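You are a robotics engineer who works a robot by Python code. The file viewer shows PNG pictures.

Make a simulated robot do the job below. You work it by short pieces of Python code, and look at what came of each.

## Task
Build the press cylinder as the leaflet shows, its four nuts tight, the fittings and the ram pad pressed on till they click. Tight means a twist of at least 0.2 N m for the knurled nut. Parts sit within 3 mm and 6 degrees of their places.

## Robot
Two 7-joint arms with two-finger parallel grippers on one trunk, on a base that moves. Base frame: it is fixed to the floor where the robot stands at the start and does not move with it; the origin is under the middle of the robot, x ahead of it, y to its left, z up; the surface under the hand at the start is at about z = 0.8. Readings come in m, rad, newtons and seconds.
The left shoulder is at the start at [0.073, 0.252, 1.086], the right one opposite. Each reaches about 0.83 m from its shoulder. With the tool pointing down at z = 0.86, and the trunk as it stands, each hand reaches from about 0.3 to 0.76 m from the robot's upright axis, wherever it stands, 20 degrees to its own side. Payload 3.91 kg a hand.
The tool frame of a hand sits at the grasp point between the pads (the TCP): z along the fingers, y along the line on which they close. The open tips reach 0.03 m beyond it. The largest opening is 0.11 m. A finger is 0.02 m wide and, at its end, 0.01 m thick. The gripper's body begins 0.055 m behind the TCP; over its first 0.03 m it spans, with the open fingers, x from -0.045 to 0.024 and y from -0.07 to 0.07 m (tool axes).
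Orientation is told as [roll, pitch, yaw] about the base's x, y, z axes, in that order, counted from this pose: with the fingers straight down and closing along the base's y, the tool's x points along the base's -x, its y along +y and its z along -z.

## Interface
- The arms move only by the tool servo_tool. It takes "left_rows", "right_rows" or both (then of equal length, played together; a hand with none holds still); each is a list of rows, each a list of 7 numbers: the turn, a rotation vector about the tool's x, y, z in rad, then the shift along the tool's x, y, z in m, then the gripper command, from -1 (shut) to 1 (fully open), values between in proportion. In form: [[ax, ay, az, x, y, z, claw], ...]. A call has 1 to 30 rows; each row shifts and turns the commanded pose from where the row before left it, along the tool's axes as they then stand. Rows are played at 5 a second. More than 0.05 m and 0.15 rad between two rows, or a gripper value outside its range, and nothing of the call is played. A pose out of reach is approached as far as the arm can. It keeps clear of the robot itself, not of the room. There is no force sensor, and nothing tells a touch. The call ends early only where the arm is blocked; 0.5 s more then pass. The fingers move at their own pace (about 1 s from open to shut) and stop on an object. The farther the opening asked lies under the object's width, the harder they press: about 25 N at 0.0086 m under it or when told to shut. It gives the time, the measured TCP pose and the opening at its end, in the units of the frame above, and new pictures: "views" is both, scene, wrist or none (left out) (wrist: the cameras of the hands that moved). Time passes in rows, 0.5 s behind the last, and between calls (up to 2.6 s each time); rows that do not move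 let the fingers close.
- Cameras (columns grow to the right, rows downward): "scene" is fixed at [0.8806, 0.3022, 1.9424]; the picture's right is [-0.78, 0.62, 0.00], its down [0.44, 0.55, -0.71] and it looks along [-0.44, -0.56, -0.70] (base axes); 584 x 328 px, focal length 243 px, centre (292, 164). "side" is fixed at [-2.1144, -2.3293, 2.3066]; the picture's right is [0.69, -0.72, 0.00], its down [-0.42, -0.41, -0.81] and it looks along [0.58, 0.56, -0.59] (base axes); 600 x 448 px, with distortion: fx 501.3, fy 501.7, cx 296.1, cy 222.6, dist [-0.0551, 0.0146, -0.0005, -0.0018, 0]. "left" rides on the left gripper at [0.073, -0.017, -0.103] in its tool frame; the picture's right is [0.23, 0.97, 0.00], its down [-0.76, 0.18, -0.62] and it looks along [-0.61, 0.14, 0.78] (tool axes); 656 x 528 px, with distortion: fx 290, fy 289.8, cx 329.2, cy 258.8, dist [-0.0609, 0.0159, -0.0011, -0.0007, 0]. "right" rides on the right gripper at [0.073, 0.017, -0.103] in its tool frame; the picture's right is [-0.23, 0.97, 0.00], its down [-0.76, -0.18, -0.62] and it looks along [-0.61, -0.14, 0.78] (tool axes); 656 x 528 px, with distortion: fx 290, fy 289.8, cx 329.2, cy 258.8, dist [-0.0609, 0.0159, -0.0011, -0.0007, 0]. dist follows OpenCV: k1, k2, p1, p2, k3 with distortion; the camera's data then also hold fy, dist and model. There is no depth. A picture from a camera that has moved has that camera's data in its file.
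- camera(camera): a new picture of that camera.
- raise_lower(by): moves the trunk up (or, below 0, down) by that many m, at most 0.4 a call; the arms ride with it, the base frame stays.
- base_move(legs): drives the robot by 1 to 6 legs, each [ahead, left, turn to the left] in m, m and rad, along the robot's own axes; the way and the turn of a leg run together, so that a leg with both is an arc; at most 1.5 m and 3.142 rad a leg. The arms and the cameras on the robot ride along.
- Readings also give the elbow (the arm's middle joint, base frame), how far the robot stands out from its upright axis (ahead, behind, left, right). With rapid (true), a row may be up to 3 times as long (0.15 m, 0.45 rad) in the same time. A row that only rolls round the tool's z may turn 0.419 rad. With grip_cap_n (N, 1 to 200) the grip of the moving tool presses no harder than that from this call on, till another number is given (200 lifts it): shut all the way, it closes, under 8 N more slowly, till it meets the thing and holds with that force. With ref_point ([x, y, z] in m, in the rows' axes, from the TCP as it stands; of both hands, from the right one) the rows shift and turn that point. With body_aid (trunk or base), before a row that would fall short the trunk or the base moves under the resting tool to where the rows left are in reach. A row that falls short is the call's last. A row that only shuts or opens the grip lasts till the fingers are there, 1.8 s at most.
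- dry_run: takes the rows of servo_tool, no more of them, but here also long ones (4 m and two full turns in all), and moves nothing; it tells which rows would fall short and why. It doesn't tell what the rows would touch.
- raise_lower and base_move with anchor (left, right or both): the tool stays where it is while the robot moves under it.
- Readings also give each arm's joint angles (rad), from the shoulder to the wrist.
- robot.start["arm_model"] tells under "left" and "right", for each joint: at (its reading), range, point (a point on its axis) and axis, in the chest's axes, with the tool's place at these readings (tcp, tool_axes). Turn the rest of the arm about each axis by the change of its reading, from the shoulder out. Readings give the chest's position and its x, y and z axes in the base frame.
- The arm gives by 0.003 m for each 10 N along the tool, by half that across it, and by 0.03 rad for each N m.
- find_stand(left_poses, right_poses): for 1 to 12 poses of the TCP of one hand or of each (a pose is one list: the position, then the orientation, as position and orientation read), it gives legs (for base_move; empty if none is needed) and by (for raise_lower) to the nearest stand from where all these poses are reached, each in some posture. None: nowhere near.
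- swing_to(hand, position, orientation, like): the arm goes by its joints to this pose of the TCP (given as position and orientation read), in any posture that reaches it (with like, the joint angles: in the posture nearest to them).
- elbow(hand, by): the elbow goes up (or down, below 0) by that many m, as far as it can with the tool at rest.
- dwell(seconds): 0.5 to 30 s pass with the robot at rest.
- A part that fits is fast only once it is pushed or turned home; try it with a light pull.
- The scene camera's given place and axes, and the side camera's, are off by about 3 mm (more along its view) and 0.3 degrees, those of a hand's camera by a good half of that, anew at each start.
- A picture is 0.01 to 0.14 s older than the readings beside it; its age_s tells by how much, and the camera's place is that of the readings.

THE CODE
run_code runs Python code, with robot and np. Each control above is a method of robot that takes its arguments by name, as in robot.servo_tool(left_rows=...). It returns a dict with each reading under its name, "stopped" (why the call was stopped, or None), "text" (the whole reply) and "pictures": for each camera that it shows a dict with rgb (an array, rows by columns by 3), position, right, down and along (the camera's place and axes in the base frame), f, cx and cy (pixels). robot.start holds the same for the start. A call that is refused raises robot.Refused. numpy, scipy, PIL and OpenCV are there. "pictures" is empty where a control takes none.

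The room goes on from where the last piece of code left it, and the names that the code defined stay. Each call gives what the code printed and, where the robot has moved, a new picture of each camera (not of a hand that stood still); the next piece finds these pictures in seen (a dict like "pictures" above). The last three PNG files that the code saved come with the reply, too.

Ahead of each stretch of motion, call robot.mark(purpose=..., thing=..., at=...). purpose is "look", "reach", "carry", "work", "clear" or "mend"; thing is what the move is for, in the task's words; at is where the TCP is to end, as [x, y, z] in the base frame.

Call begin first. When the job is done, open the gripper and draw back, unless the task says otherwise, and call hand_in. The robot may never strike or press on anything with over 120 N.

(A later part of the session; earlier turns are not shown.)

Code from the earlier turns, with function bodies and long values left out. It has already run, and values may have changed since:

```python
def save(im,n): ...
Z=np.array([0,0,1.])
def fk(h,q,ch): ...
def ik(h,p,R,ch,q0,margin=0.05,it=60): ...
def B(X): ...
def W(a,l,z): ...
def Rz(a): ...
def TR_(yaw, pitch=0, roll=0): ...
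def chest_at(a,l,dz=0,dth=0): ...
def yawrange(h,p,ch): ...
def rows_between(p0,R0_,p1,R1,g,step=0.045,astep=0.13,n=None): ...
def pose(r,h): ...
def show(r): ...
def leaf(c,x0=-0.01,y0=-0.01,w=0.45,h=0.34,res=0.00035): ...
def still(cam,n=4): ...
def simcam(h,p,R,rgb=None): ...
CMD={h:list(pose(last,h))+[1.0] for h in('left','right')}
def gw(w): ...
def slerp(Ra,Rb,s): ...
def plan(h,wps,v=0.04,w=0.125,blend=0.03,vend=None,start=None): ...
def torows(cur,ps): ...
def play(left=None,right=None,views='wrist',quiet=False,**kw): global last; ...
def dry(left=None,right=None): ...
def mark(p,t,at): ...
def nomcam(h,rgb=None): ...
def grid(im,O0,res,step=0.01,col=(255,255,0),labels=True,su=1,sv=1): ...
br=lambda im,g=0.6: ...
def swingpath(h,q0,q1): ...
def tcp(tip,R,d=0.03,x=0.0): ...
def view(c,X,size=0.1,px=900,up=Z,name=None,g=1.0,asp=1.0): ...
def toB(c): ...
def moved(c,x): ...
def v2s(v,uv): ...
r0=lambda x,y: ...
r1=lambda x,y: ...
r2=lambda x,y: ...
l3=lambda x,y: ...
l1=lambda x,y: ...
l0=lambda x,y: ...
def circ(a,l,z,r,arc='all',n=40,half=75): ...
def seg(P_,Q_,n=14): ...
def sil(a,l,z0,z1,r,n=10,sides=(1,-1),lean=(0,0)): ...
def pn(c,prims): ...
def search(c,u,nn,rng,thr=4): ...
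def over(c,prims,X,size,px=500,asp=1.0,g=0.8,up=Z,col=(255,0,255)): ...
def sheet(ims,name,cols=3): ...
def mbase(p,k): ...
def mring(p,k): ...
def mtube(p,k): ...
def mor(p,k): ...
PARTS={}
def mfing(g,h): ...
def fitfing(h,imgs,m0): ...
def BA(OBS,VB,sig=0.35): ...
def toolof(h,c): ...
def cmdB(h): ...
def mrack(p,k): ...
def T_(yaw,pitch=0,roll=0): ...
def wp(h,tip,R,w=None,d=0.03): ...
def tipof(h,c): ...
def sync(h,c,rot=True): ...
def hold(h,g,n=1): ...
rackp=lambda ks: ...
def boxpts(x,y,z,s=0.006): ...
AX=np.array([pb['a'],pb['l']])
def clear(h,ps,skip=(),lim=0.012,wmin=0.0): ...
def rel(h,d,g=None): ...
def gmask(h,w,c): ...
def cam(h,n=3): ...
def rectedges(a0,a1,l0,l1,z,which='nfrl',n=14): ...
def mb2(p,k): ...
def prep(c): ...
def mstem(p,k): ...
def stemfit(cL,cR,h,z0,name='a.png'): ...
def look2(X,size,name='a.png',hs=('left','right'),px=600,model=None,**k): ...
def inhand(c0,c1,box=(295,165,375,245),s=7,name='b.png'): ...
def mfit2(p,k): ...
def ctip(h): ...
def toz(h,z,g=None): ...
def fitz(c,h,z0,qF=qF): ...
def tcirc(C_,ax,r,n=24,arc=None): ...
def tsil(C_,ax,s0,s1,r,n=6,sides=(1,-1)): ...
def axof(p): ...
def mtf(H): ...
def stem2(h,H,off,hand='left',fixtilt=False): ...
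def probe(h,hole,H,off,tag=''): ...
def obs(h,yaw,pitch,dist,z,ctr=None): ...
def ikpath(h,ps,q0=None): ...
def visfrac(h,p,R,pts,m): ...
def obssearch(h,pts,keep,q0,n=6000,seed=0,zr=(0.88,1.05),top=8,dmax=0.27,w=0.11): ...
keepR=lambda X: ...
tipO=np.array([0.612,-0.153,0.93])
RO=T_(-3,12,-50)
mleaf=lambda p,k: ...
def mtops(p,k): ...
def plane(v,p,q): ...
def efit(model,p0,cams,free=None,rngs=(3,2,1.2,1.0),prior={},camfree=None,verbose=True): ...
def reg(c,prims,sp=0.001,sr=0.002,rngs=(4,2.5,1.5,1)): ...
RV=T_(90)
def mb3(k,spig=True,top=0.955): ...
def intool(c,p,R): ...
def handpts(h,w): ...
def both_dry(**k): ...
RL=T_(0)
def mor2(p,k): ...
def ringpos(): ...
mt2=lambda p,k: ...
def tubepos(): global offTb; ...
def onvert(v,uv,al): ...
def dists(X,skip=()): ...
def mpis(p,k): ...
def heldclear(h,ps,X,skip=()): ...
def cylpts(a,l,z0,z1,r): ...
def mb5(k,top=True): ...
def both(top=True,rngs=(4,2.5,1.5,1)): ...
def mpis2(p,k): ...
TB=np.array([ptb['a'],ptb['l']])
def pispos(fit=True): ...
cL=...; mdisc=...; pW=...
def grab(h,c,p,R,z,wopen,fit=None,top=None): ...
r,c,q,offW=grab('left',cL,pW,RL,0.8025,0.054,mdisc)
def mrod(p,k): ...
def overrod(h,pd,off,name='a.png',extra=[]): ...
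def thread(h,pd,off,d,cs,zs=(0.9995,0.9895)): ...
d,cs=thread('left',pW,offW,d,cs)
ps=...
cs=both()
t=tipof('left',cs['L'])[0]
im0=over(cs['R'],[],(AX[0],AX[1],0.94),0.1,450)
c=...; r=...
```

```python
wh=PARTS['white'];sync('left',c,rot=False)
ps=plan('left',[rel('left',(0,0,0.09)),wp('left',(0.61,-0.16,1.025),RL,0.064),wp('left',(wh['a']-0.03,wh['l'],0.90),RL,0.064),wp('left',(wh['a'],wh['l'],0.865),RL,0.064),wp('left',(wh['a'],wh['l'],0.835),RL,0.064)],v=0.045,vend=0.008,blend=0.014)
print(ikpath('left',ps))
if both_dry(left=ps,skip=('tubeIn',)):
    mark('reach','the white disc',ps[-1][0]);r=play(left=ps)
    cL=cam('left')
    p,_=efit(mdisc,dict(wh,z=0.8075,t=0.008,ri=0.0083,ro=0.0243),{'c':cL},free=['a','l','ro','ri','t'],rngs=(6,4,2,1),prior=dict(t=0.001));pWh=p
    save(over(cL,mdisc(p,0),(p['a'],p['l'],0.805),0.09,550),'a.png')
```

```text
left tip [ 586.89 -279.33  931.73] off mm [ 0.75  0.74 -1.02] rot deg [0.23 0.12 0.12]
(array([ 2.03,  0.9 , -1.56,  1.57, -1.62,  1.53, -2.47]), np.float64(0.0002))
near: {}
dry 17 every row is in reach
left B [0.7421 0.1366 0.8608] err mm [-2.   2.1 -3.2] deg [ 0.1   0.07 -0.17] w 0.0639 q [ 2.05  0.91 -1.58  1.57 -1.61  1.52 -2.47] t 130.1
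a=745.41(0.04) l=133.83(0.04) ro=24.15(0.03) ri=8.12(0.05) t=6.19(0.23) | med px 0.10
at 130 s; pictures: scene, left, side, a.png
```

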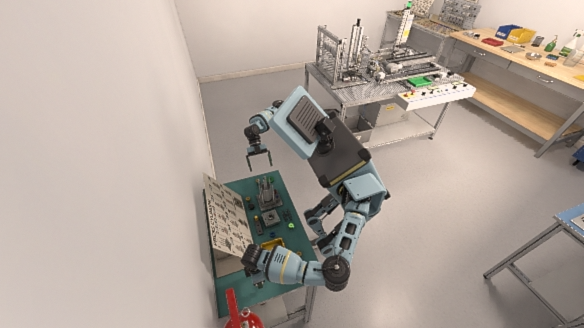

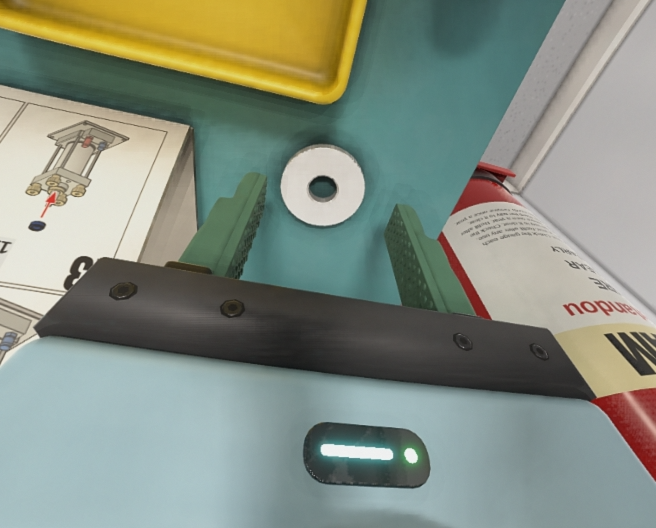

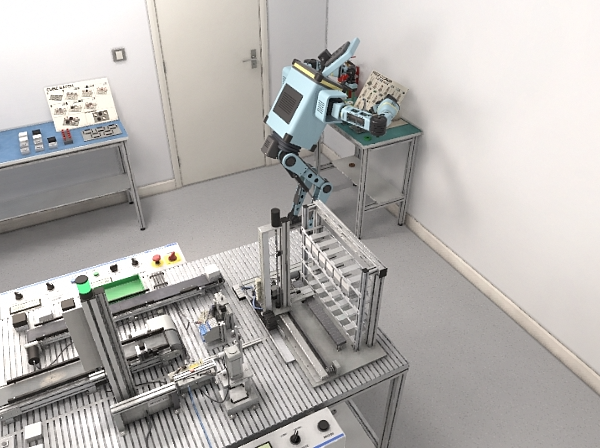

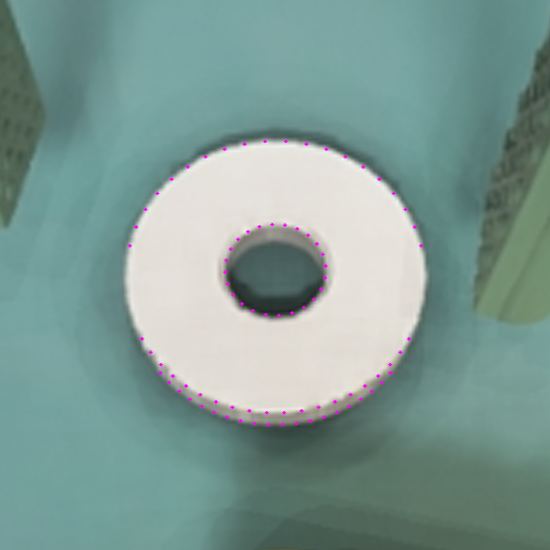

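```python
pWh,_=efit(mdisc,dict(pWh,z=0.8055,t=0.006),{'c':cL},free=['a','l','ro','ri'],rngs=(3,2,1))
r,c,q,offWh=grab('left',cL,pWh,RL,0.8012,0.06,mdisc)
im0=over(c,mdisc(q,0),(q['a'],q['l'],0.805),0.08,500)
if 0.046<r['left_grip_width']<0.050:
    ta=AX-offWh[:2]
    ps=plan('left',[rel('left',(0,0,0.06)),wp('left',(0.68,0.08,0.93),RL),wp('left',(0.60,-0.13,1.03),RL),wp('left',(*ta,1.032),RL),wp('left',(*ta,1.013),RL)],v=0.045,vend=0.004,blend=0.018)
    if both_dry(left=ps,wmin={'left':0.048}):
        mark('carry','the white disc',ps[-1][0]);r=play(left=ps)
        d,cs=overrod('left',pWh,offWh,extra=[im0])
```

```text
a=746.29(0.04) l=133.99(0.04) ro=24.48(0.03) ri=8.24(0.05) | med px 0.11
left tip [742.88 136.98 831.38] off mm [ 1.08 -2.31  2.61] rot deg [ 0.03 -0.01  0.1 ]
near: {'fing-table': 1.7}
left B [0.7471 0.1308 0.8342] err mm [-0.3 -0.9  0.4] deg [-0.03  0.07 -0.06] w 0.048 q [ 2.    0.88 -1.59  1.54 -1.64  1.46 -2.47] t 132.3
a=746.43(0.03) l=129.77(0.04) | med px 0.15
tip [747.2 129.7 803.1] off [-0.74  0.08  2.42]
near: {'fing-table': 8.3}
dry 17 every row is in reach
left B [ 0.588  -0.2789  1.0464] err mm [-1.9  0.9  0.8] deg [-0.03  0.07 -0.06] w 0.048 q [ 2.41 -0.01 -1.44  1.54 -1.27  1.7  -1.54] t 136.2
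reg [ 1.6  0.5 -0.2] [ 0.9  0.7 -2. ] n 210 px 0.31
reg [-0.2  1.1  0.1] [-0.9  0.2 -1.8] n 237 px 0.20
rod-axis [ 0.05 -0.58] disc-rod, bottom z [  -0.57   -0.89 1012.58] via tip [-0.61 -0.91] give 3.3
at 136 s; pictures: scene, left, side, a.png
```

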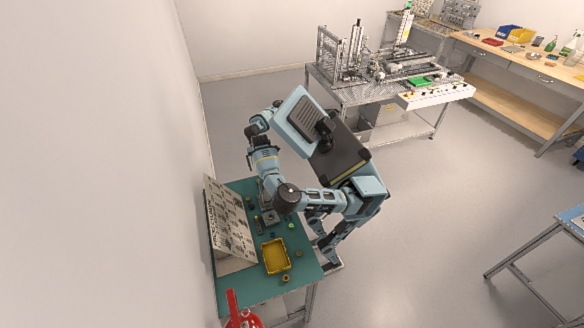

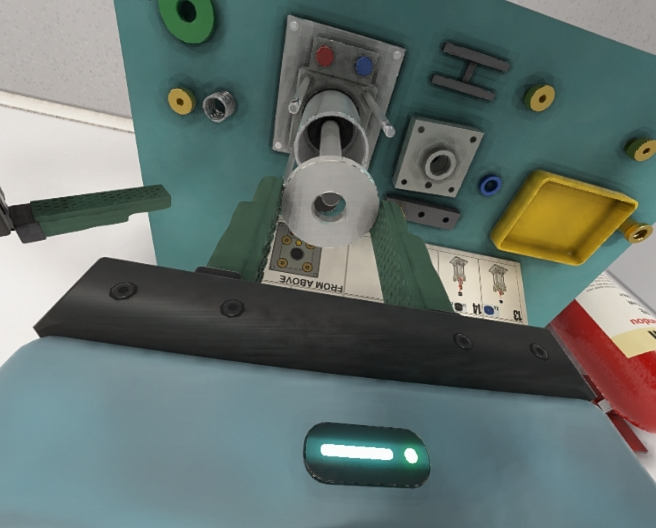

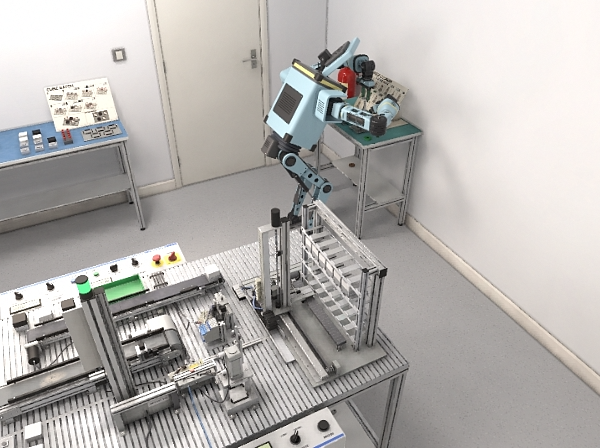

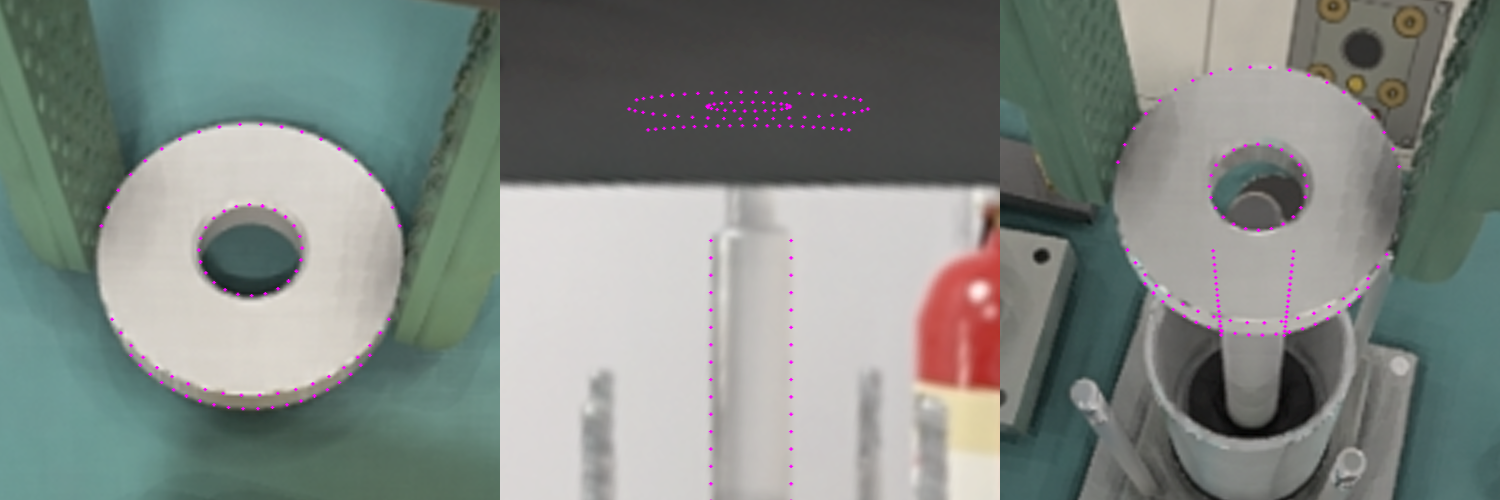

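```python
pz,_=efit(lambda p,k:[circ(p['a'],p['l'],p['z'],0.0206,(-100,-60),n=12),circ(p['a'],p['l'],p['z'],0.0206,(60,100),n=12),circ(p['a'],p['l'],p['z'],0.0206,(100,260),n=30)],dict(a=AX[0],l=AX[1],z=0.868),{'L':cs['L']},free=['z','l'],rngs=(3,2,1))
d,cs=thread('left',pWh,offWh,d,cs)
def mdisc2(p,k):
    a,l,z=p['a'],p['l'],p['z'];K=p.get('own','L')
    if k==K: return [circ(a,l,z,p['ro'],'near',half=65),circ(a,l,z,p['ro'],'far',n=30,half=80)]
    o=[sil(a,l,z-p['t']+0.001,z-0.001,p['ro'],n=5)]
    t0=-90 if k=='R' else 90
    for s in(1,-1): o+=[circ(a,l,z-p['t'],p['ro'],(t0+s*32,t0+s*75),n=16)]
    return o
def overtube(h,pd,off,fit=True):
    cs=both();K=h[0].upper();t=tipof(h,cs[K])[0];g=t+off
    m=lambda p,k:mdisc2(dict(p,own=K),k);q=dict(pd,a=g[0],l=g[1],z=g[2])
    if fit: q,_=efit(m,q,cs,free=['a','l','z'],rngs=(2,1.5,1),verbose=False)
    d=np.array([q['a']-TB[0],q['l']-TB[1],q['z']-pd['t']]);print('disc-tube, bottom z',np.round(d*1e3,2),'tip',np.round(t*1e3,1),'give %.1f'%((t[2]-ctip(h)[2])*1e3))
    sheet([over(cs[k],m(q,k),(AX[0],AX[1],0.935),0.09,550) for k in cs],'a.png',2);return d,cs,np.array([q[k] for k in 'alz'])-t
if d is not None and abs(d[2]-0.9895)<0.002:
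    sync('left',cs['L'],rot=False)
    r=play(left=plan('left',[wp('left',(*(TB-offWh[:2]),0.980),RL),wp('left',(*(TB-offWh[:2]),0.9385),RL)],v=0.016,vend=0.003,blend=0.004))
    d,cs,offWh=overtube('left',pWh,offWh)
```

```text
z=871.69(0.76) l=-277.85(0.11) | med px 0.09
left tip [ 588.24 -279.05 1016.29] off mm [ 1.65 -0.82 -0.68] rot deg [ 0.07 -0.17  0.02]
left B [ 0.5896 -0.2806  1.032 ] err mm [-0.7 -1.4 -0.5] deg [-0.03  0.07 -0.06] w 0.048 q [ 2.39 -0.01 -1.46  1.56 -1.29  1.68 -1.53] t 137.4
reg [ 1.8  0.6 -0.4] [ 1.2  1.3 -1.8] n 209 px 0.31
reg [0.2 1.7 0.9] [-0.7  0.4 -2.7] n 236 px 0.17
rod-axis [ 0.13 -0.28] disc-rod, bottom z [ -0.42  -0.75 998.92] via tip [-0.4  -0.79] give -0.7
left tip [ 588.53 -278.63 1002.54] off mm [ 1.79 -0.57 -0.02] rot deg [ 0.02 -0.06  0.04]
left B [ 0.5883 -0.2811  1.0236] err mm [-2.3 -2.5  0.5] deg [-0.03  0.07 -0.06] w 0.048 q [ 2.37 -0.01 -1.47  1.57 -1.3   1.66 -1.53] t 138.5
reg [ 1.5  0.5 -0.2] [ 1.2  0.7 -2.3] n 206 px 0.29
reg [-1.5  1.   1. ] [-0.1  1.1 -1.8] n 232 px 0.15
rod-axis [ 0.28 -0.36] disc-rod, bottom z [ -0.15  -1.85 989.97] via tip [-0.04 -1.84] give 0.1
left tip [ 589.04 -279.75  993.21] off mm [ 1.6   1.11 -0.11] rot deg [ 0.03 -0.08  0.08]
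left B [ 0.5888 -0.2785  0.9679] err mm [-1.4 -2.3 -0.5] deg [-0.03  0.07 -0.06] w 0.048 q [ 2.29  0.   -1.54  1.63 -1.39  1.59 -1.5 ] t 140.4
reg [ 1.4  0.3 -0. ] [ 1.1  0.7 -2.7] n 213 px 0.29
reg [-0.2  1.2  0.8] [-1.8 -2.3 -1.7] n 217 px 0.16
disc-tube, bottom z [ -0.07   0.7  935.25] tip [ 588.3 -276.7  939.4] give 0.9
at 140 s; pictures: scene, left, side, a.png
```

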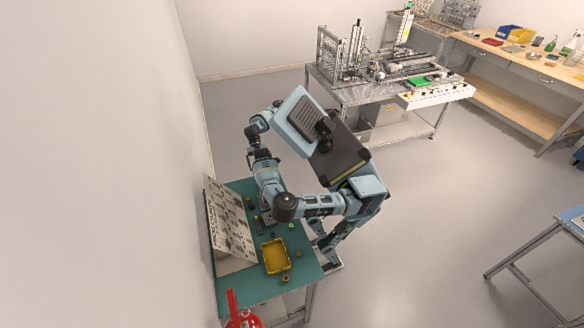

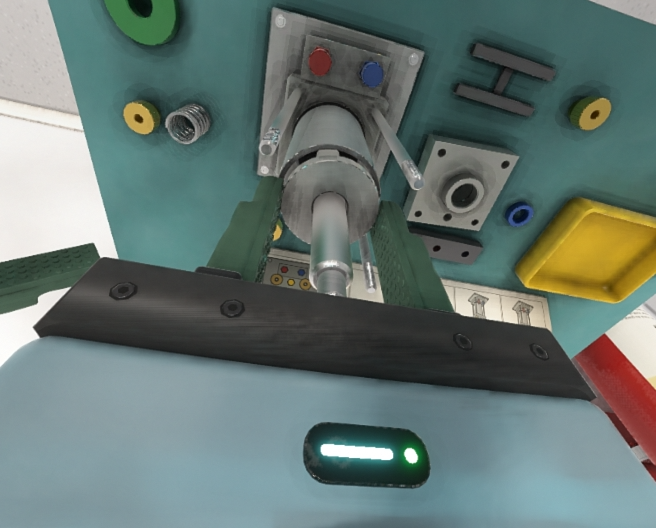

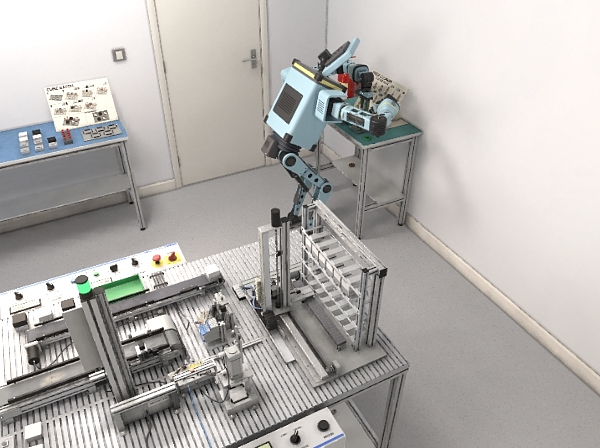

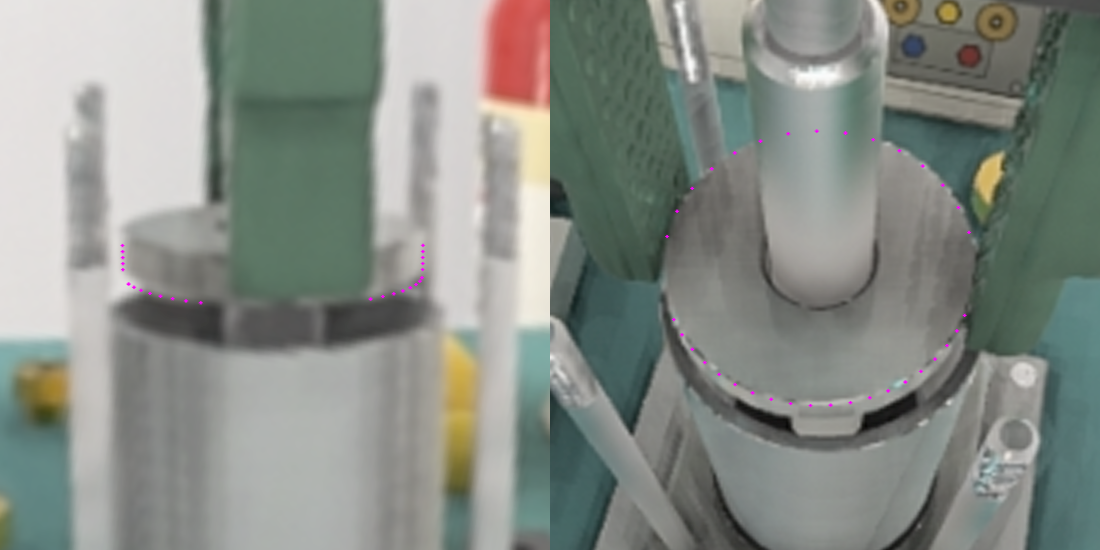

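```python
sync('left',cs['L'],rot=False)
r=play(left=plan('left',[rel('left',(0,-0.0005,-0.002)),rel('left',(0,-0.0005,-0.0085))],v=0.004,vend=0.0015,blend=0.001))
d,cs,_=overtube('left',pWh,offWh,fit=False)
if d[2]<0.9285:
    mark('clear','the white disc',CMD['left'][0]+Z*0.09)
    r=play(left=hold('left',gw(0.062),2));c=reg(cam('left'),mb5('L'))
    save(over(c,[],(AX[0],AX[1],0.91),0.09,450,g=0.7),'b.png')
```

```text
left tip [ 588.29 -276.69  939.39] off mm [ 1.84  0.58 -1.  ] rot deg [ 0.07 -0.02  0.14]
left B [ 0.5906 -0.2783  0.9603] err mm [ 0.5 -1.7  0.4] deg [-0.03  0.07 -0.06] w 0.048 q [ 2.27  0.01 -1.55  1.64 -1.4   1.58 -1.5 ] t 141.6
reg [1.6 0.3 0.2] [ 0.1  0.7 -2.1] n 216 px 0.34
reg [-1.1  0.5  0.3] [ 0.9 -0.3 -1.5] n 211 px 0.16
disc-tube, bottom z [  0.92   0.75 926.89] tip [ 589.3 -276.6  931. ] give 0.1
left B [ 0.5907 -0.2781  0.9603] err mm [ 0.5 -1.5  0.4] deg [-0.03  0.07 -0.06] w 0.0621 q [ 2.27  0.01 -1.55  1.64 -1.4   1.58 -1.5 ] t 142.3
reg [-1.   0.6  0.7] [ 0.9  0.4 -1.8] n 221 px 0.16
at 142 s; pictures: scene, left, side, a.png, b.png
```

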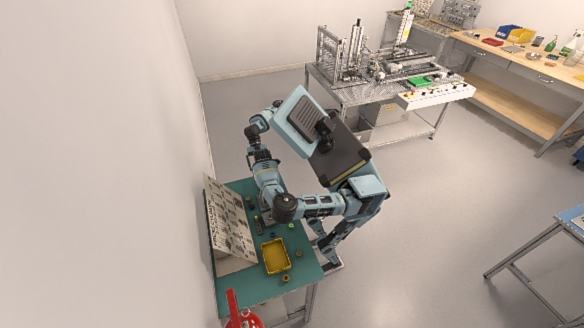

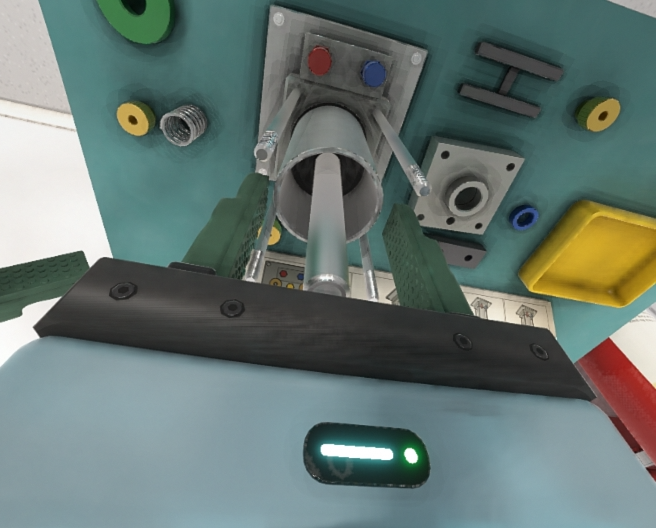

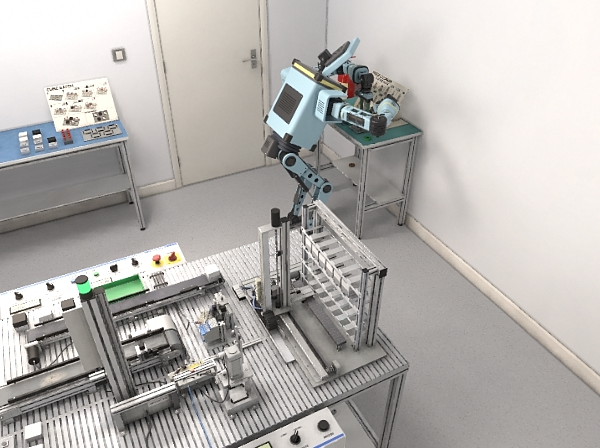

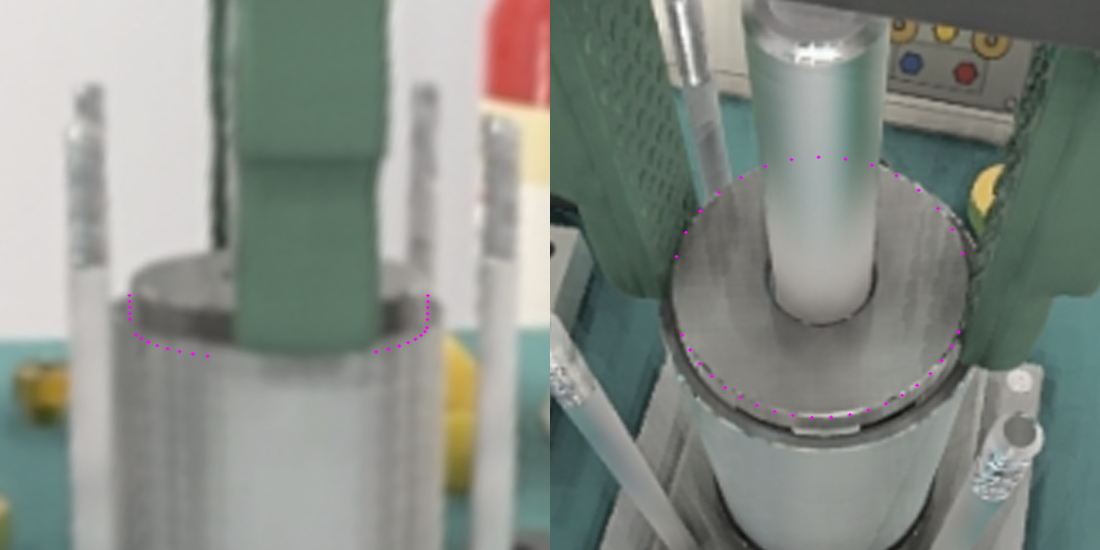

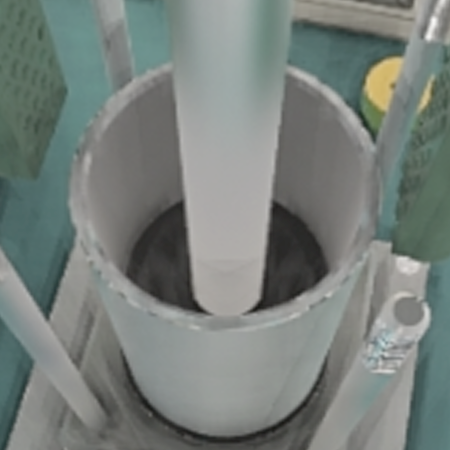

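```python
cc=reg(cam('left',6),mb5('L'))
m=lambda p,k:[circ(TB[0],TB[1],p['z'],0.0245,(20,80),n=16),circ(TB[0],TB[1],p['z'],0.0245,(-80,-20),n=16)]
pz,_=efit(m,dict(z=0.878),{'L':cc},rngs=(4,2,1))
sheet([over(cc,[],(AX[0],AX[1],0.89),0.07,600,g=0.5),over(cc,m(pz,0)+[circ(AX[0],AX[1],pz['z'],0.0085)],(AX[0],AX[1],0.89),0.07,600,g=0.5)],'a.png',2)
```

```text
reg [-1.   0.7  0.7] [ 0.8  0.5 -1.8] n 221 px 0.16
z=879.20(0.33) | med px 0.18
at 142 s; pictures: a.png
```

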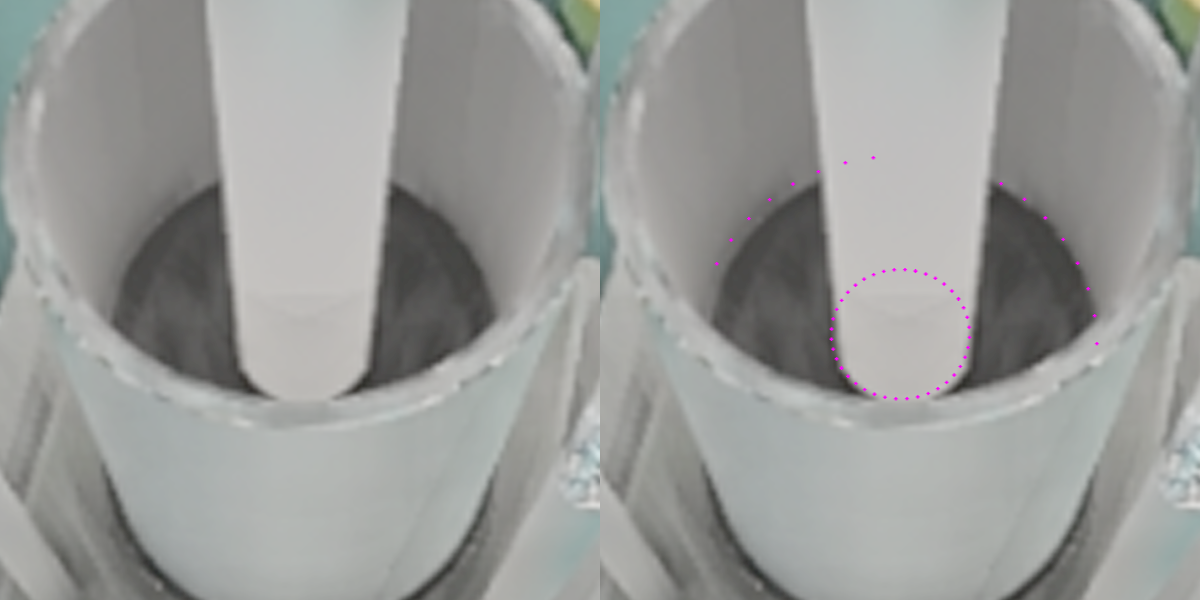

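```python
sync('left',cc,rot=False);gr=PARTS['green']
tipO2=tipO+[0,0.0,0.015]
psL=plan('left',[rel('left',(0,0,0.092)),wp('left',(0.595,-0.19,1.02),T_(0,4,-14),0.08),wp('left',tipO2,RO,0.11)],v=0.035,vend=0.012,blend=0.012)
psR=plan('right',[wp('right',(0.545,-0.42,0.90),T_(90,12),0.075),wp('right',(gr['a'],gr['l'],0.865),RV,0.064),wp('right',(gr['a'],gr['l'],0.838),RV,0.064)],v=0.03,vend=0.008,blend=0.02)
print(ikpath('right',psR))
if both_dry(left=psL,right=psR,skip=('tubeIn',)):
    mark('reach','the green disc',psR[-1][0]);r=play(left=psL,right=psR)
    cL=reg(cam('left'),mb5('L'));sync('left',cL,rot=False);cR=cam('right')
    p,_=efit(mdisc,dict(gr,z=0.8085,t=0.009,ri=0.0083,ro=0.0243),{'c':cR},free=['a','l','ro','ri','t'],rngs=(6,4,2,1),prior=dict(t=0.001));pG=p
    save(over(cR,mdisc(p,0),(p['a'],p['l'],0.805),0.09,550),'a.png')
```

```text
left tip [ 589.4  -276.47  931.3 ] off mm [ 0.72 -0.14 -1.41] rot deg [ 0.1  -0.11  0.1 ]
(array([ 1.92,  1.05, -1.49,  2.41,  1.46, -1.59, -0.22]), np.float64(0.0035))
near: {}
near: {}
dry 13 every row is in reach
left B [ 0.6091 -0.1285  0.9601] err mm [-0.8  1.4 -2.4] deg [-0.28 -0.12  0.02] w 0.108 q [ 1.81  0.89 -1.25  2.22 -1.51  0.87 -2.04] t 145.4
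right B [ 0.5295 -0.4256  0.8665] err mm [-0.3 -0.1 -0.4] deg [ 0.07  0.02 -0.04] w 0.0643 q [ 2.    1.06 -1.57  2.43  1.47 -1.55 -0.21] t 145.4
reg [-1.1  1.2  0.5] [ 0.2 -1.2 -0.8] n 175 px 0.17
left tip [ 611.32 -150.05  943.11] off mm [ 1.4  -3.09  0.48] rot deg [ 0.25  0.19 -0.07]
a=529.08(0.05) l=-425.74(0.05) ro=24.50(0.05) ri=8.27(0.05) t=8.16(0.52) | med px 0.11
at 145 s; pictures: scene, right, left, side, a.png
```

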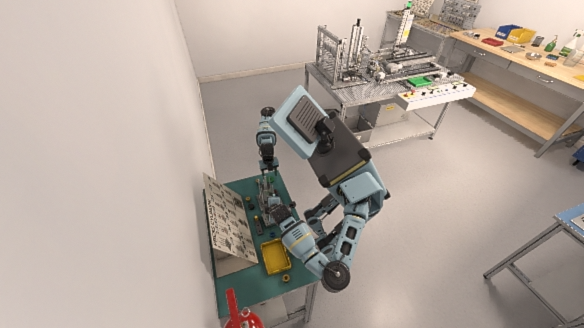

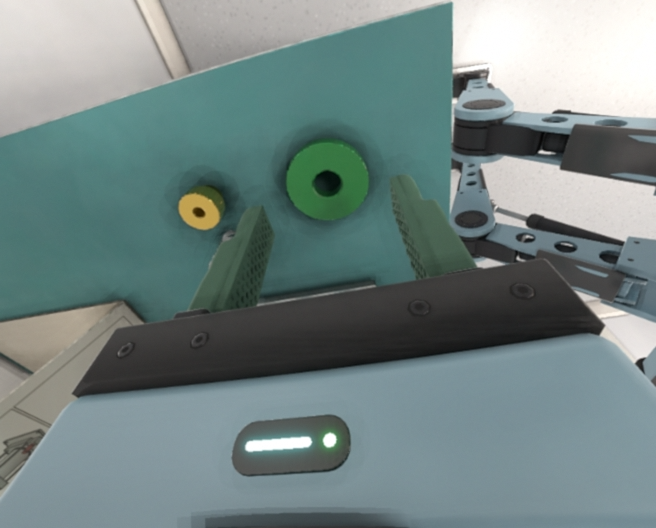

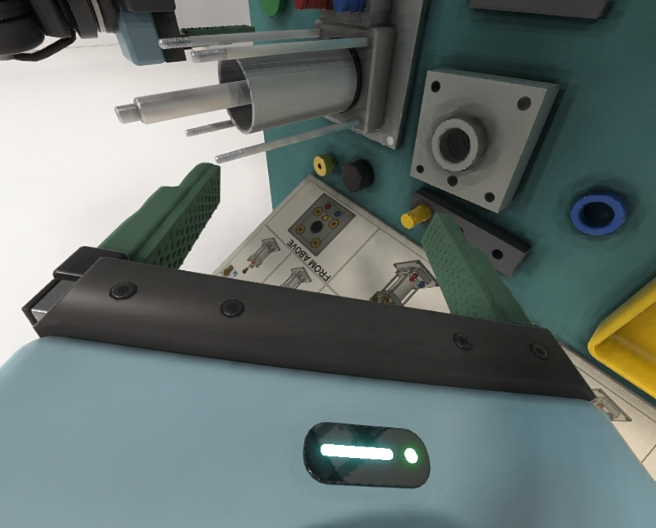

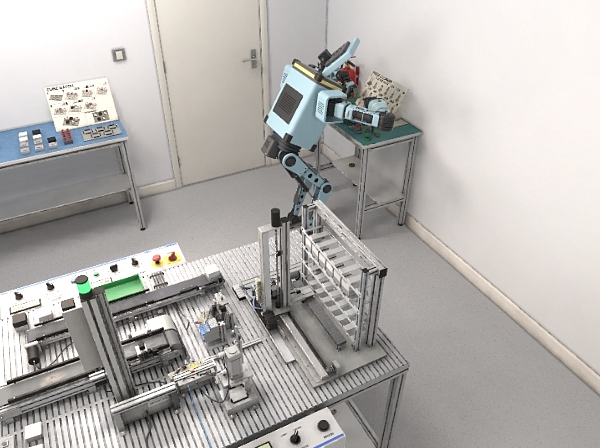

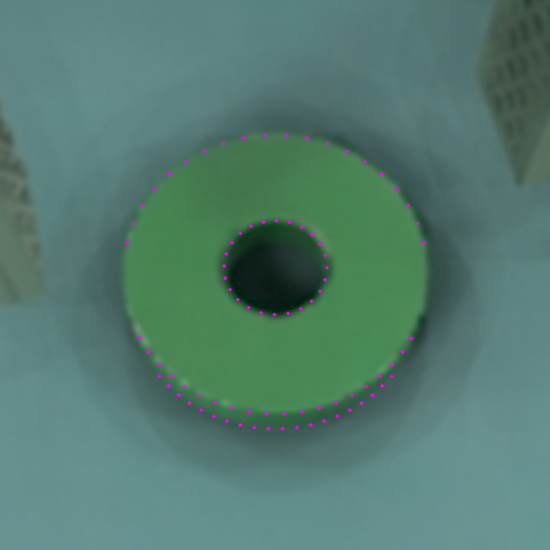

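```python
pG['t']=0.009
r,c,q,offG=grab('right',cR,pG,RV,0.803,0.06,mdisc)
im0=over(c,mdisc(q,0),(q['a'],q['l'],0.805),0.08,500)
def overrod(h,pd,off,name='a.png',extra=[]):
    cs=both();K=h[0].upper();t=tipof(h,cs[K])[0];g=t+off
    m=lambda p,k:mdisc(p,k) if k==K else mdisc2(dict(p,own=K),k)+[circ(p['a'],p['l'],p['z']-p['t'],p['ro'],'near',half=40)]*(h=='right')
    q,_=efit(m,dict(pd,a=g[0],l=g[1],z=g[2]),cs if (h=='right' or g[2]<0.997) else {K:cs[K]},free=['a','l','z'],rngs=(2.5,1.5,1),prior=dict(z=0.001),verbose=False)
    pr_,_=efit(mrod,dict(a=AX[0],l=AX[1]),cs,rngs=(3,2,1),verbose=False)
    d=np.array([q['a']-pr_['a'],q['l']-pr_['l'],q['z']-pd['t']]);print('rod-axis',np.round((np.array([pr_['a'],pr_['l']])-AX)*1e3,2),'disc-rod, bottom z',np.round(d*1e3,2),'via tip',np.round((g[:2]-[pr_['a'],pr_['l']])*1e3,2),'give %.1f'%((t[2]-ctip(h)[2])*1e3))
    sheet(extra+[over(cs[k],m(q,k)+mrod(pr_,k),(AX[0],AX[1],0.99),0.1,500) for k in cs],name,3);return d,cs
if 0.046<r['right_grip_width']<0.050:
    ta=AX-offG[:2]
    ps=plan('right',[rel('right',(0.005,0,0.06)),wp('right',(0.57,-0.385,1.03),RV),wp('right',(*ta,1.036),RV),wp('right',(*ta,1.017),RV)],v=0.045,vend=0.004,blend=0.018)
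    if both_dry(right=ps,wmin={'right':0.048}):
        mark('carry','the green disc',ps[-1][0]);r=play(right=ps)
        d,cs=overrod('right',pG,offG,extra=[im0])
```

```text
right tip [ 528.51 -424.89  837.01] off mm [ 1.34 -0.65 -0.09] rot deg [-0.27  0.1   0.16]
near: {'fing-table': 3.4}
right B [ 0.53   -0.428   0.8327] err mm [-0.4 -1.6 -0.2] deg [0.04 0.02 0.06] w 0.0477 q [ 1.93  1.06 -1.63  2.4   1.36 -1.49 -0.23] t 147.5
a=529.84(0.05) l=-426.34(0.04) | med px 0.15
tip [ 529.5 -427.6  803. ] off [0.3  1.24 5.51]
near: {'fing-table': 9.3}
dry 13 every row is in reach
right B [ 0.588  -0.2807  1.0473] err mm [-1.1 -1.3  0.4] deg [0.04 0.13 0.06] w 0.0477 q [ 2.37  0.5  -1.4   1.97  1.91 -1.75 -0.06] t 150.4
reg [-0.7  0.4  0.6] [-1.  -0.3 -0.4] n 208 px 0.21
reg [-0.2  2.6  0.6] [ 0.5 -1.3 -2.9] n 169 px 0.16
rod-axis [ 0.09 -0.51] disc-rod, bottom z [  -0.51   -0.2  1015.2 ] via tip [-0.29 -0.59] give 0.9
at 150 s; pictures: scene, right, side, a.png
```

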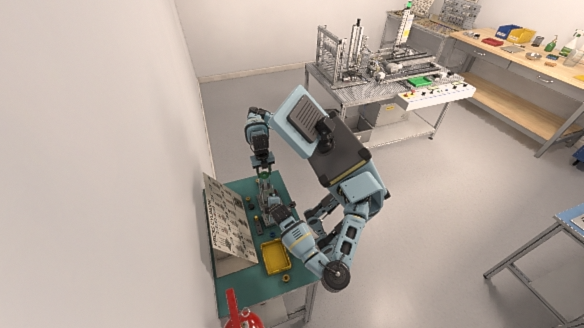

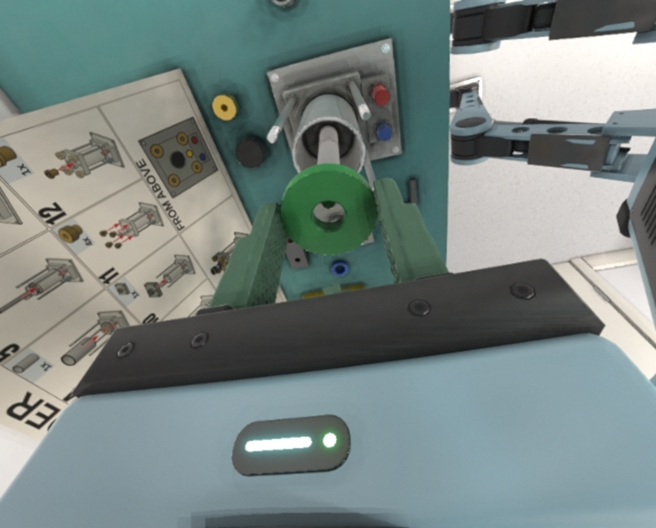

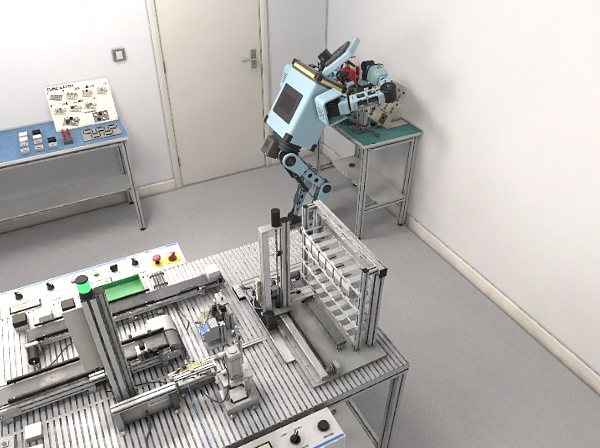

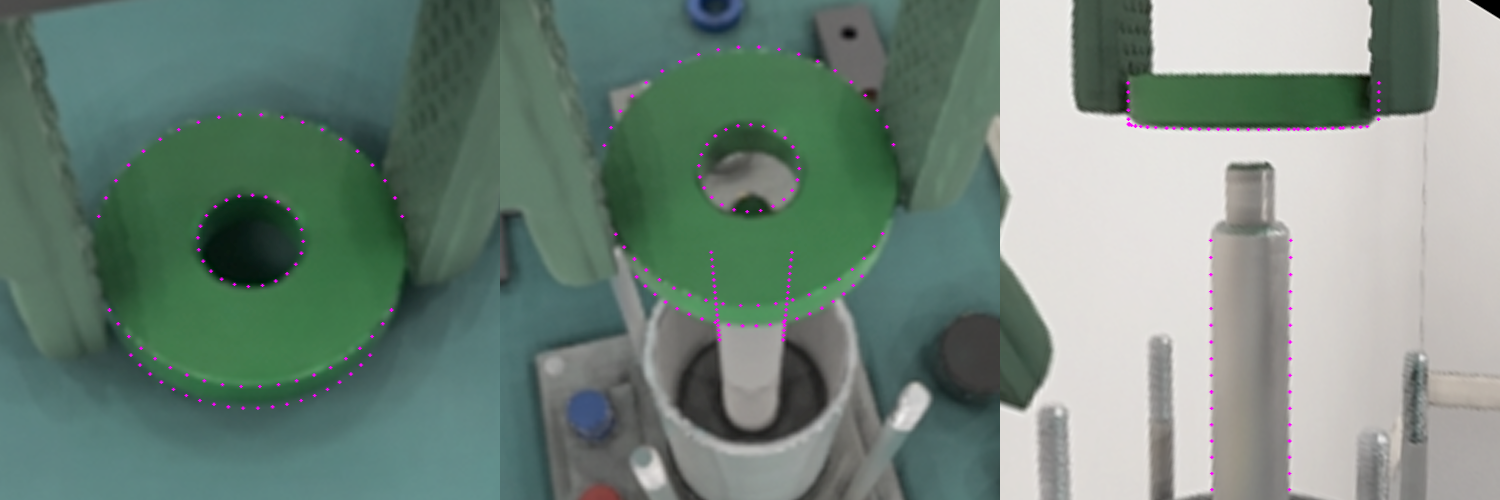

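```python
pG['t']=0.010;offG=offG+[0,0,0.0012]
d,cs=thread('right',pG,offG,d,cs)
if d is not None and abs(d[2]-0.9895)<0.0025:
    sync('right',cs['R'],rot=False)
    r=play(right=plan('right',[wp('right',(*(TB-offG[:2]),0.980),RV),wp('right',(*(TB-offG[:2]),0.9385),RV)],v=0.016,vend=0.003,blend=0.004))
    d,cs,offG=overtube('right',pG,offG)
```

```text
right tip [ 587.57 -279.82 1017.93] off mm [ 1.54  0.45 -1.01] rot deg [-0.24  0.    0.15]
right B [ 0.5891 -0.2798  1.0314] err mm [-0.4 -0.6  0.2] deg [0.04 0.13 0.06] w 0.0477 q [ 2.34  0.5  -1.41  1.99  1.88 -1.73 -0.06] t 151.7
reg [-0.1  0.3  1.2] [ 1.2 -0.  -3. ] n 199 px 0.17
reg [-0.3  2.6  0.5] [ 0.3 -1.3 -2.7] n 175 px 0.18
rod-axis [ 1.22 -4.44] disc-rod, bottom z [ -0.34   4.32 999.74] via tip [-0.31  4.09] give 0.1
right tip [ 588.68 -279.07 1002.3 ] off mm [ 0.81 -0.16 -1.08] rot deg [-0.17  0.03  0.15]
too far off
at 152 s; pictures: scene, right, side, a.png
```

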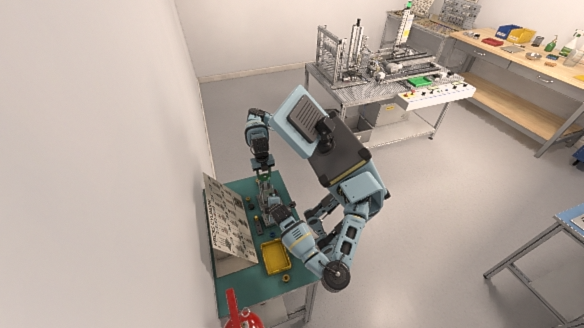

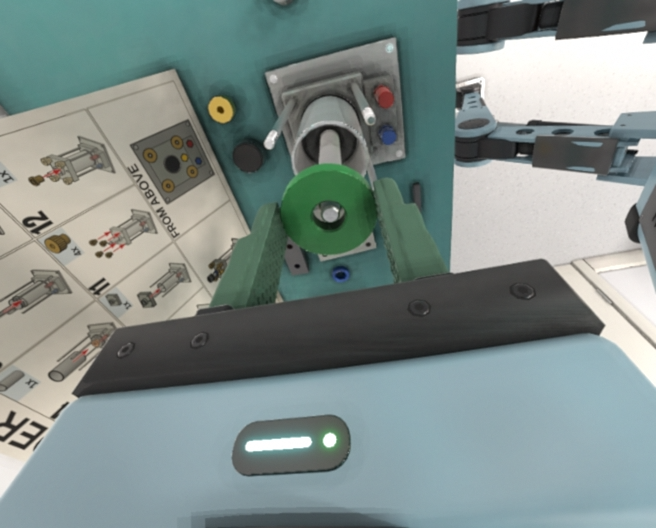

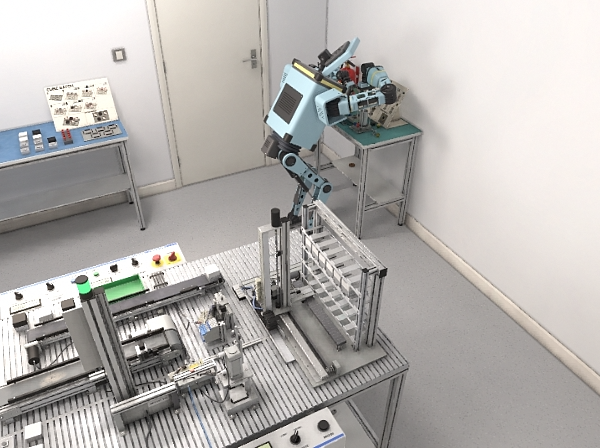

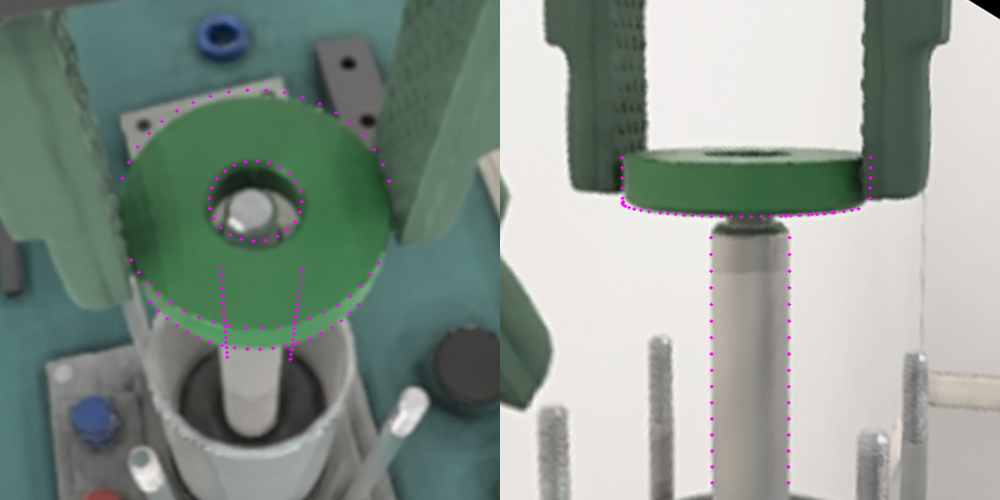

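```python
ROD=AX+[0.0001,-0.0005]
def mrod(p,k):
    a,l=p['a'],p['l'];return [sil(a,l,0.935,0.988,0.008,n=16)]
def overrod(h,pd,off,name='a.png',extra=[]):
    cs=both();K=h[0].upper();t=tipof(h,cs[K])[0];g=t+off
    m=lambda p,k:mdisc(p,k) if k==K else mdisc2(dict(p,own=K),k)+[circ(p['a'],p['l'],p['z']-p['t'],p['ro'],'near',half=40)]*(h=='right')
    q,_=efit(m,dict(pd,a=g[0],l=g[1],z=g[2]),cs if (h=='right' or g[2]<0.997) else {K:cs[K]},free=['a','l','z'],rngs=(2.5,1.5,1),prior=dict(z=0.001),verbose=False)
    d=np.array([q['a']-ROD[0],q['l']-ROD[1],q['z']-pd['t']]);print('disc-rod, bottom z',np.round(d*1e3,2),'via tip',np.round((g[:2]-ROD)*1e3,2),'give %.1f'%((t[2]-ctip(h)[2])*1e3))
    sheet(extra+[over(cs[k],m(q,k)+mrod(dict(a=ROD[0],l=ROD[1]),k),(AX[0],AX[1],0.99),0.1,500) for k in cs],name,3);return d,cs
d,cs=thread('right',pG,offG,np.array([0.0008,0.0003,0.9997]),cs,zs=(0.989,))
if d is not None and abs(d[2]-0.989)<0.002:
    sync('right',cs['R'],rot=False)
    r=play(right=plan('right',[wp('right',(*(TB-offG[:2]),0.980),RV),wp('right',(*(TB-offG[:2]),0.9375),RV)],v=0.016,vend=0.003,blend=0.004))
    d,cs,offG=overtube('right',pG,offG);print(offG)
```

```text
right tip [ 588.68 -279.07 1002.3 ] off mm [ 0.81 -0.16 -1.08] rot deg [-0.17  0.03  0.15]
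right B [ 0.5887 -0.2801  1.021 ] err mm [-0.2 -0.6  0.5] deg [0.04 0.02 0.06] w 0.0477 q [ 2.32  0.51 -1.42  2.    1.86 -1.72 -0.05] t 152.7
reg [ 0.3 -0.3  0.7] [ 2.1 -1.3 -1.9] n 189 px 0.18
reg [-0.3  2.7  0.6] [ 0.4 -1.4 -2.8] n 174 px 0.18
disc-rod, bottom z [  0.7    0.01 988.76] via tip [ 0.65 -0.17] give -0.3
right tip [ 588.51 -279.4   991.26] off mm [ 0.38 -0.06 -0.74] rot deg [-0.28  0.01  0.17]
right B [ 0.5881 -0.2799  0.9657] err mm [ 0.2 -1.5 -1.1] deg [0.04 0.02 0.06] w 0.0477 q [ 2.25  0.52 -1.5   2.06  1.75 -1.64 -0.04] t 154.4
reg [-0.  -0.6 -0.2] [ 2.2 -0.9 -1.2] n 179 px 0.20
reg [-0.3  2.5 -0.2] [-0.9 -2.1 -2.9] n 157 px 0.22
disc-tube, bottom z [ -0.56  -1.85 934.27] tip [ 587.1 -280.2  936.5] give -1.0
[0.0001 0.0012 0.0078]
at 154 s; pictures: scene, right, side, a.png
```

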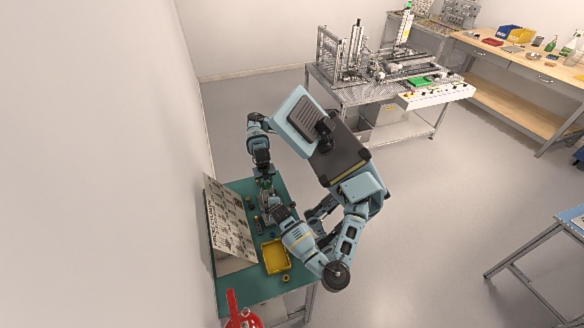

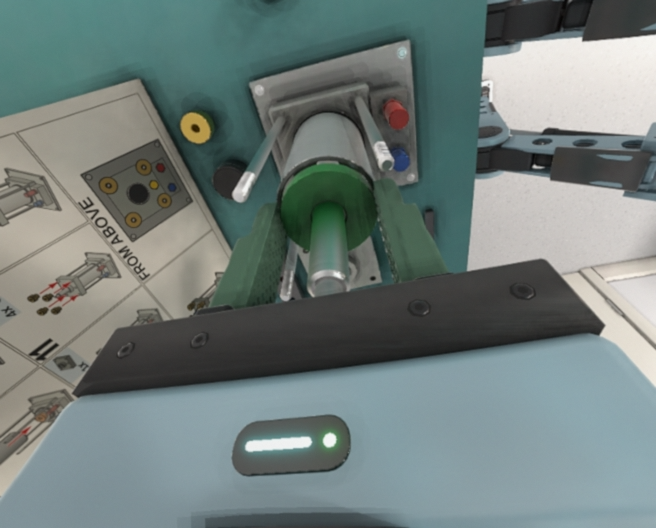

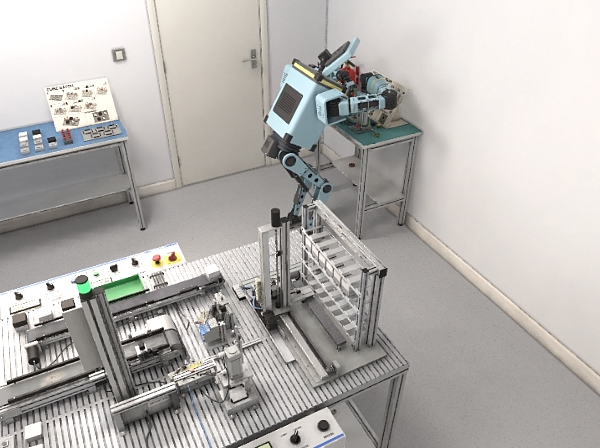

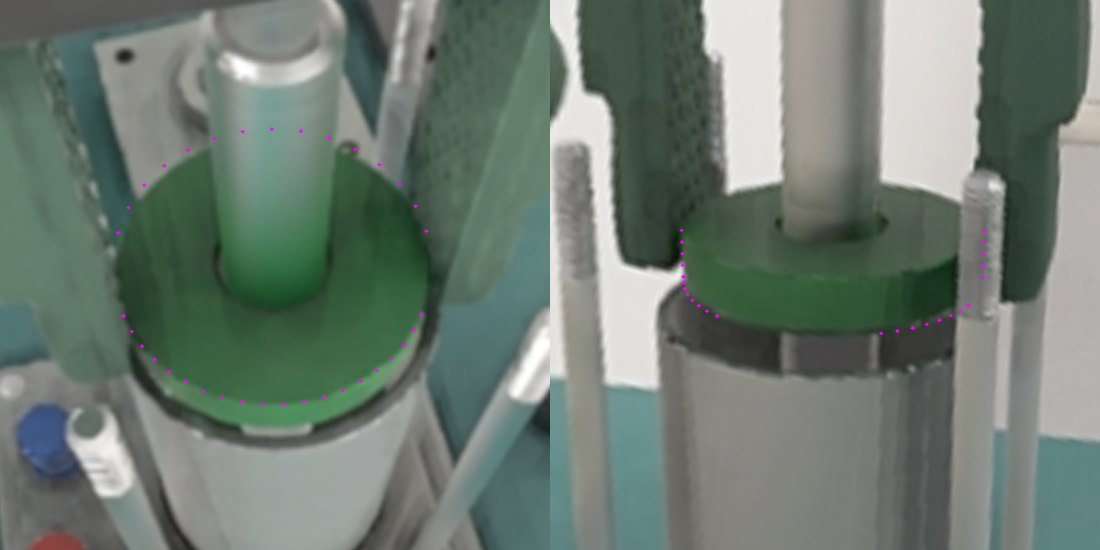

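```python
sync('right',cs['R'],rot=False)
r=play(right=plan('right',[rel('right',(0.0005,0.0016,-0.002)),rel('right',(0.0005,0.0016,-0.0063))],v=0.003,vend=0.0015,blend=0.001))
d,cs,_=overtube('right',pG,offG,fit=False)
if d[2]<0.9288 and np.hypot(*d[:2])<0.0013:
    mark('clear','the green disc',CMD['right'][0]+Z*0.09)
    r=play(right=hold('right',gw(0.062),2));c=reg(cam('right'),mb5('R'))
    m=lambda p,k:[circ(TB[0],TB[1],p['z'],0.0245,(110,170),n=16),circ(TB[0],TB[1],p['z'],0.0245,(10,70),n=16)]
    pz,_=efit(m,dict(z=0.886),{'R':c},rngs=(4,2,1))
    save(over(c,m(pz,0),(AX[0],AX[1],0.90),0.08,500,g=0.6),'b.png')
```

```text
right tip [ 587.09 -280.21  936.51] off mm [0.78 1.78 0.25] rot deg [-0.41 -0.03  0.08]
right B [ 0.5879 -0.2785  0.9602] err mm [-0.4 -1.7 -0.3] deg [0.04 0.02 0.06] w 0.0477 q [ 2.24  0.52 -1.51  2.06  1.73 -1.63 -0.03] t 155.4
reg [ 0.2 -1.4  0.4] [ 2.7  0.2 -0.5] n 189 px 0.19
reg [-0.2  2.4 -0.3] [-0.5 -2.  -3.3] n 161 px 0.21
disc-tube, bottom z [  0.67   0.71 928.8 ] tip [ 588.3 -277.6  931. ] give 0.8
right B [ 0.5879 -0.2783  0.9602] err mm [-0.5 -1.5 -0.3] deg [0.04 0.02 0.06] w 0.0619 q [ 2.24  0.52 -1.51  2.06  1.73 -1.63 -0.03] t 156.2
reg [-0.  -0.9  1. ] [ 0.4 -1.  -0.5] n 204 px 0.26
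z=885.75(0.29) | med px 0.10
at 156 s; pictures: scene, right, side, a.png, b.png
```

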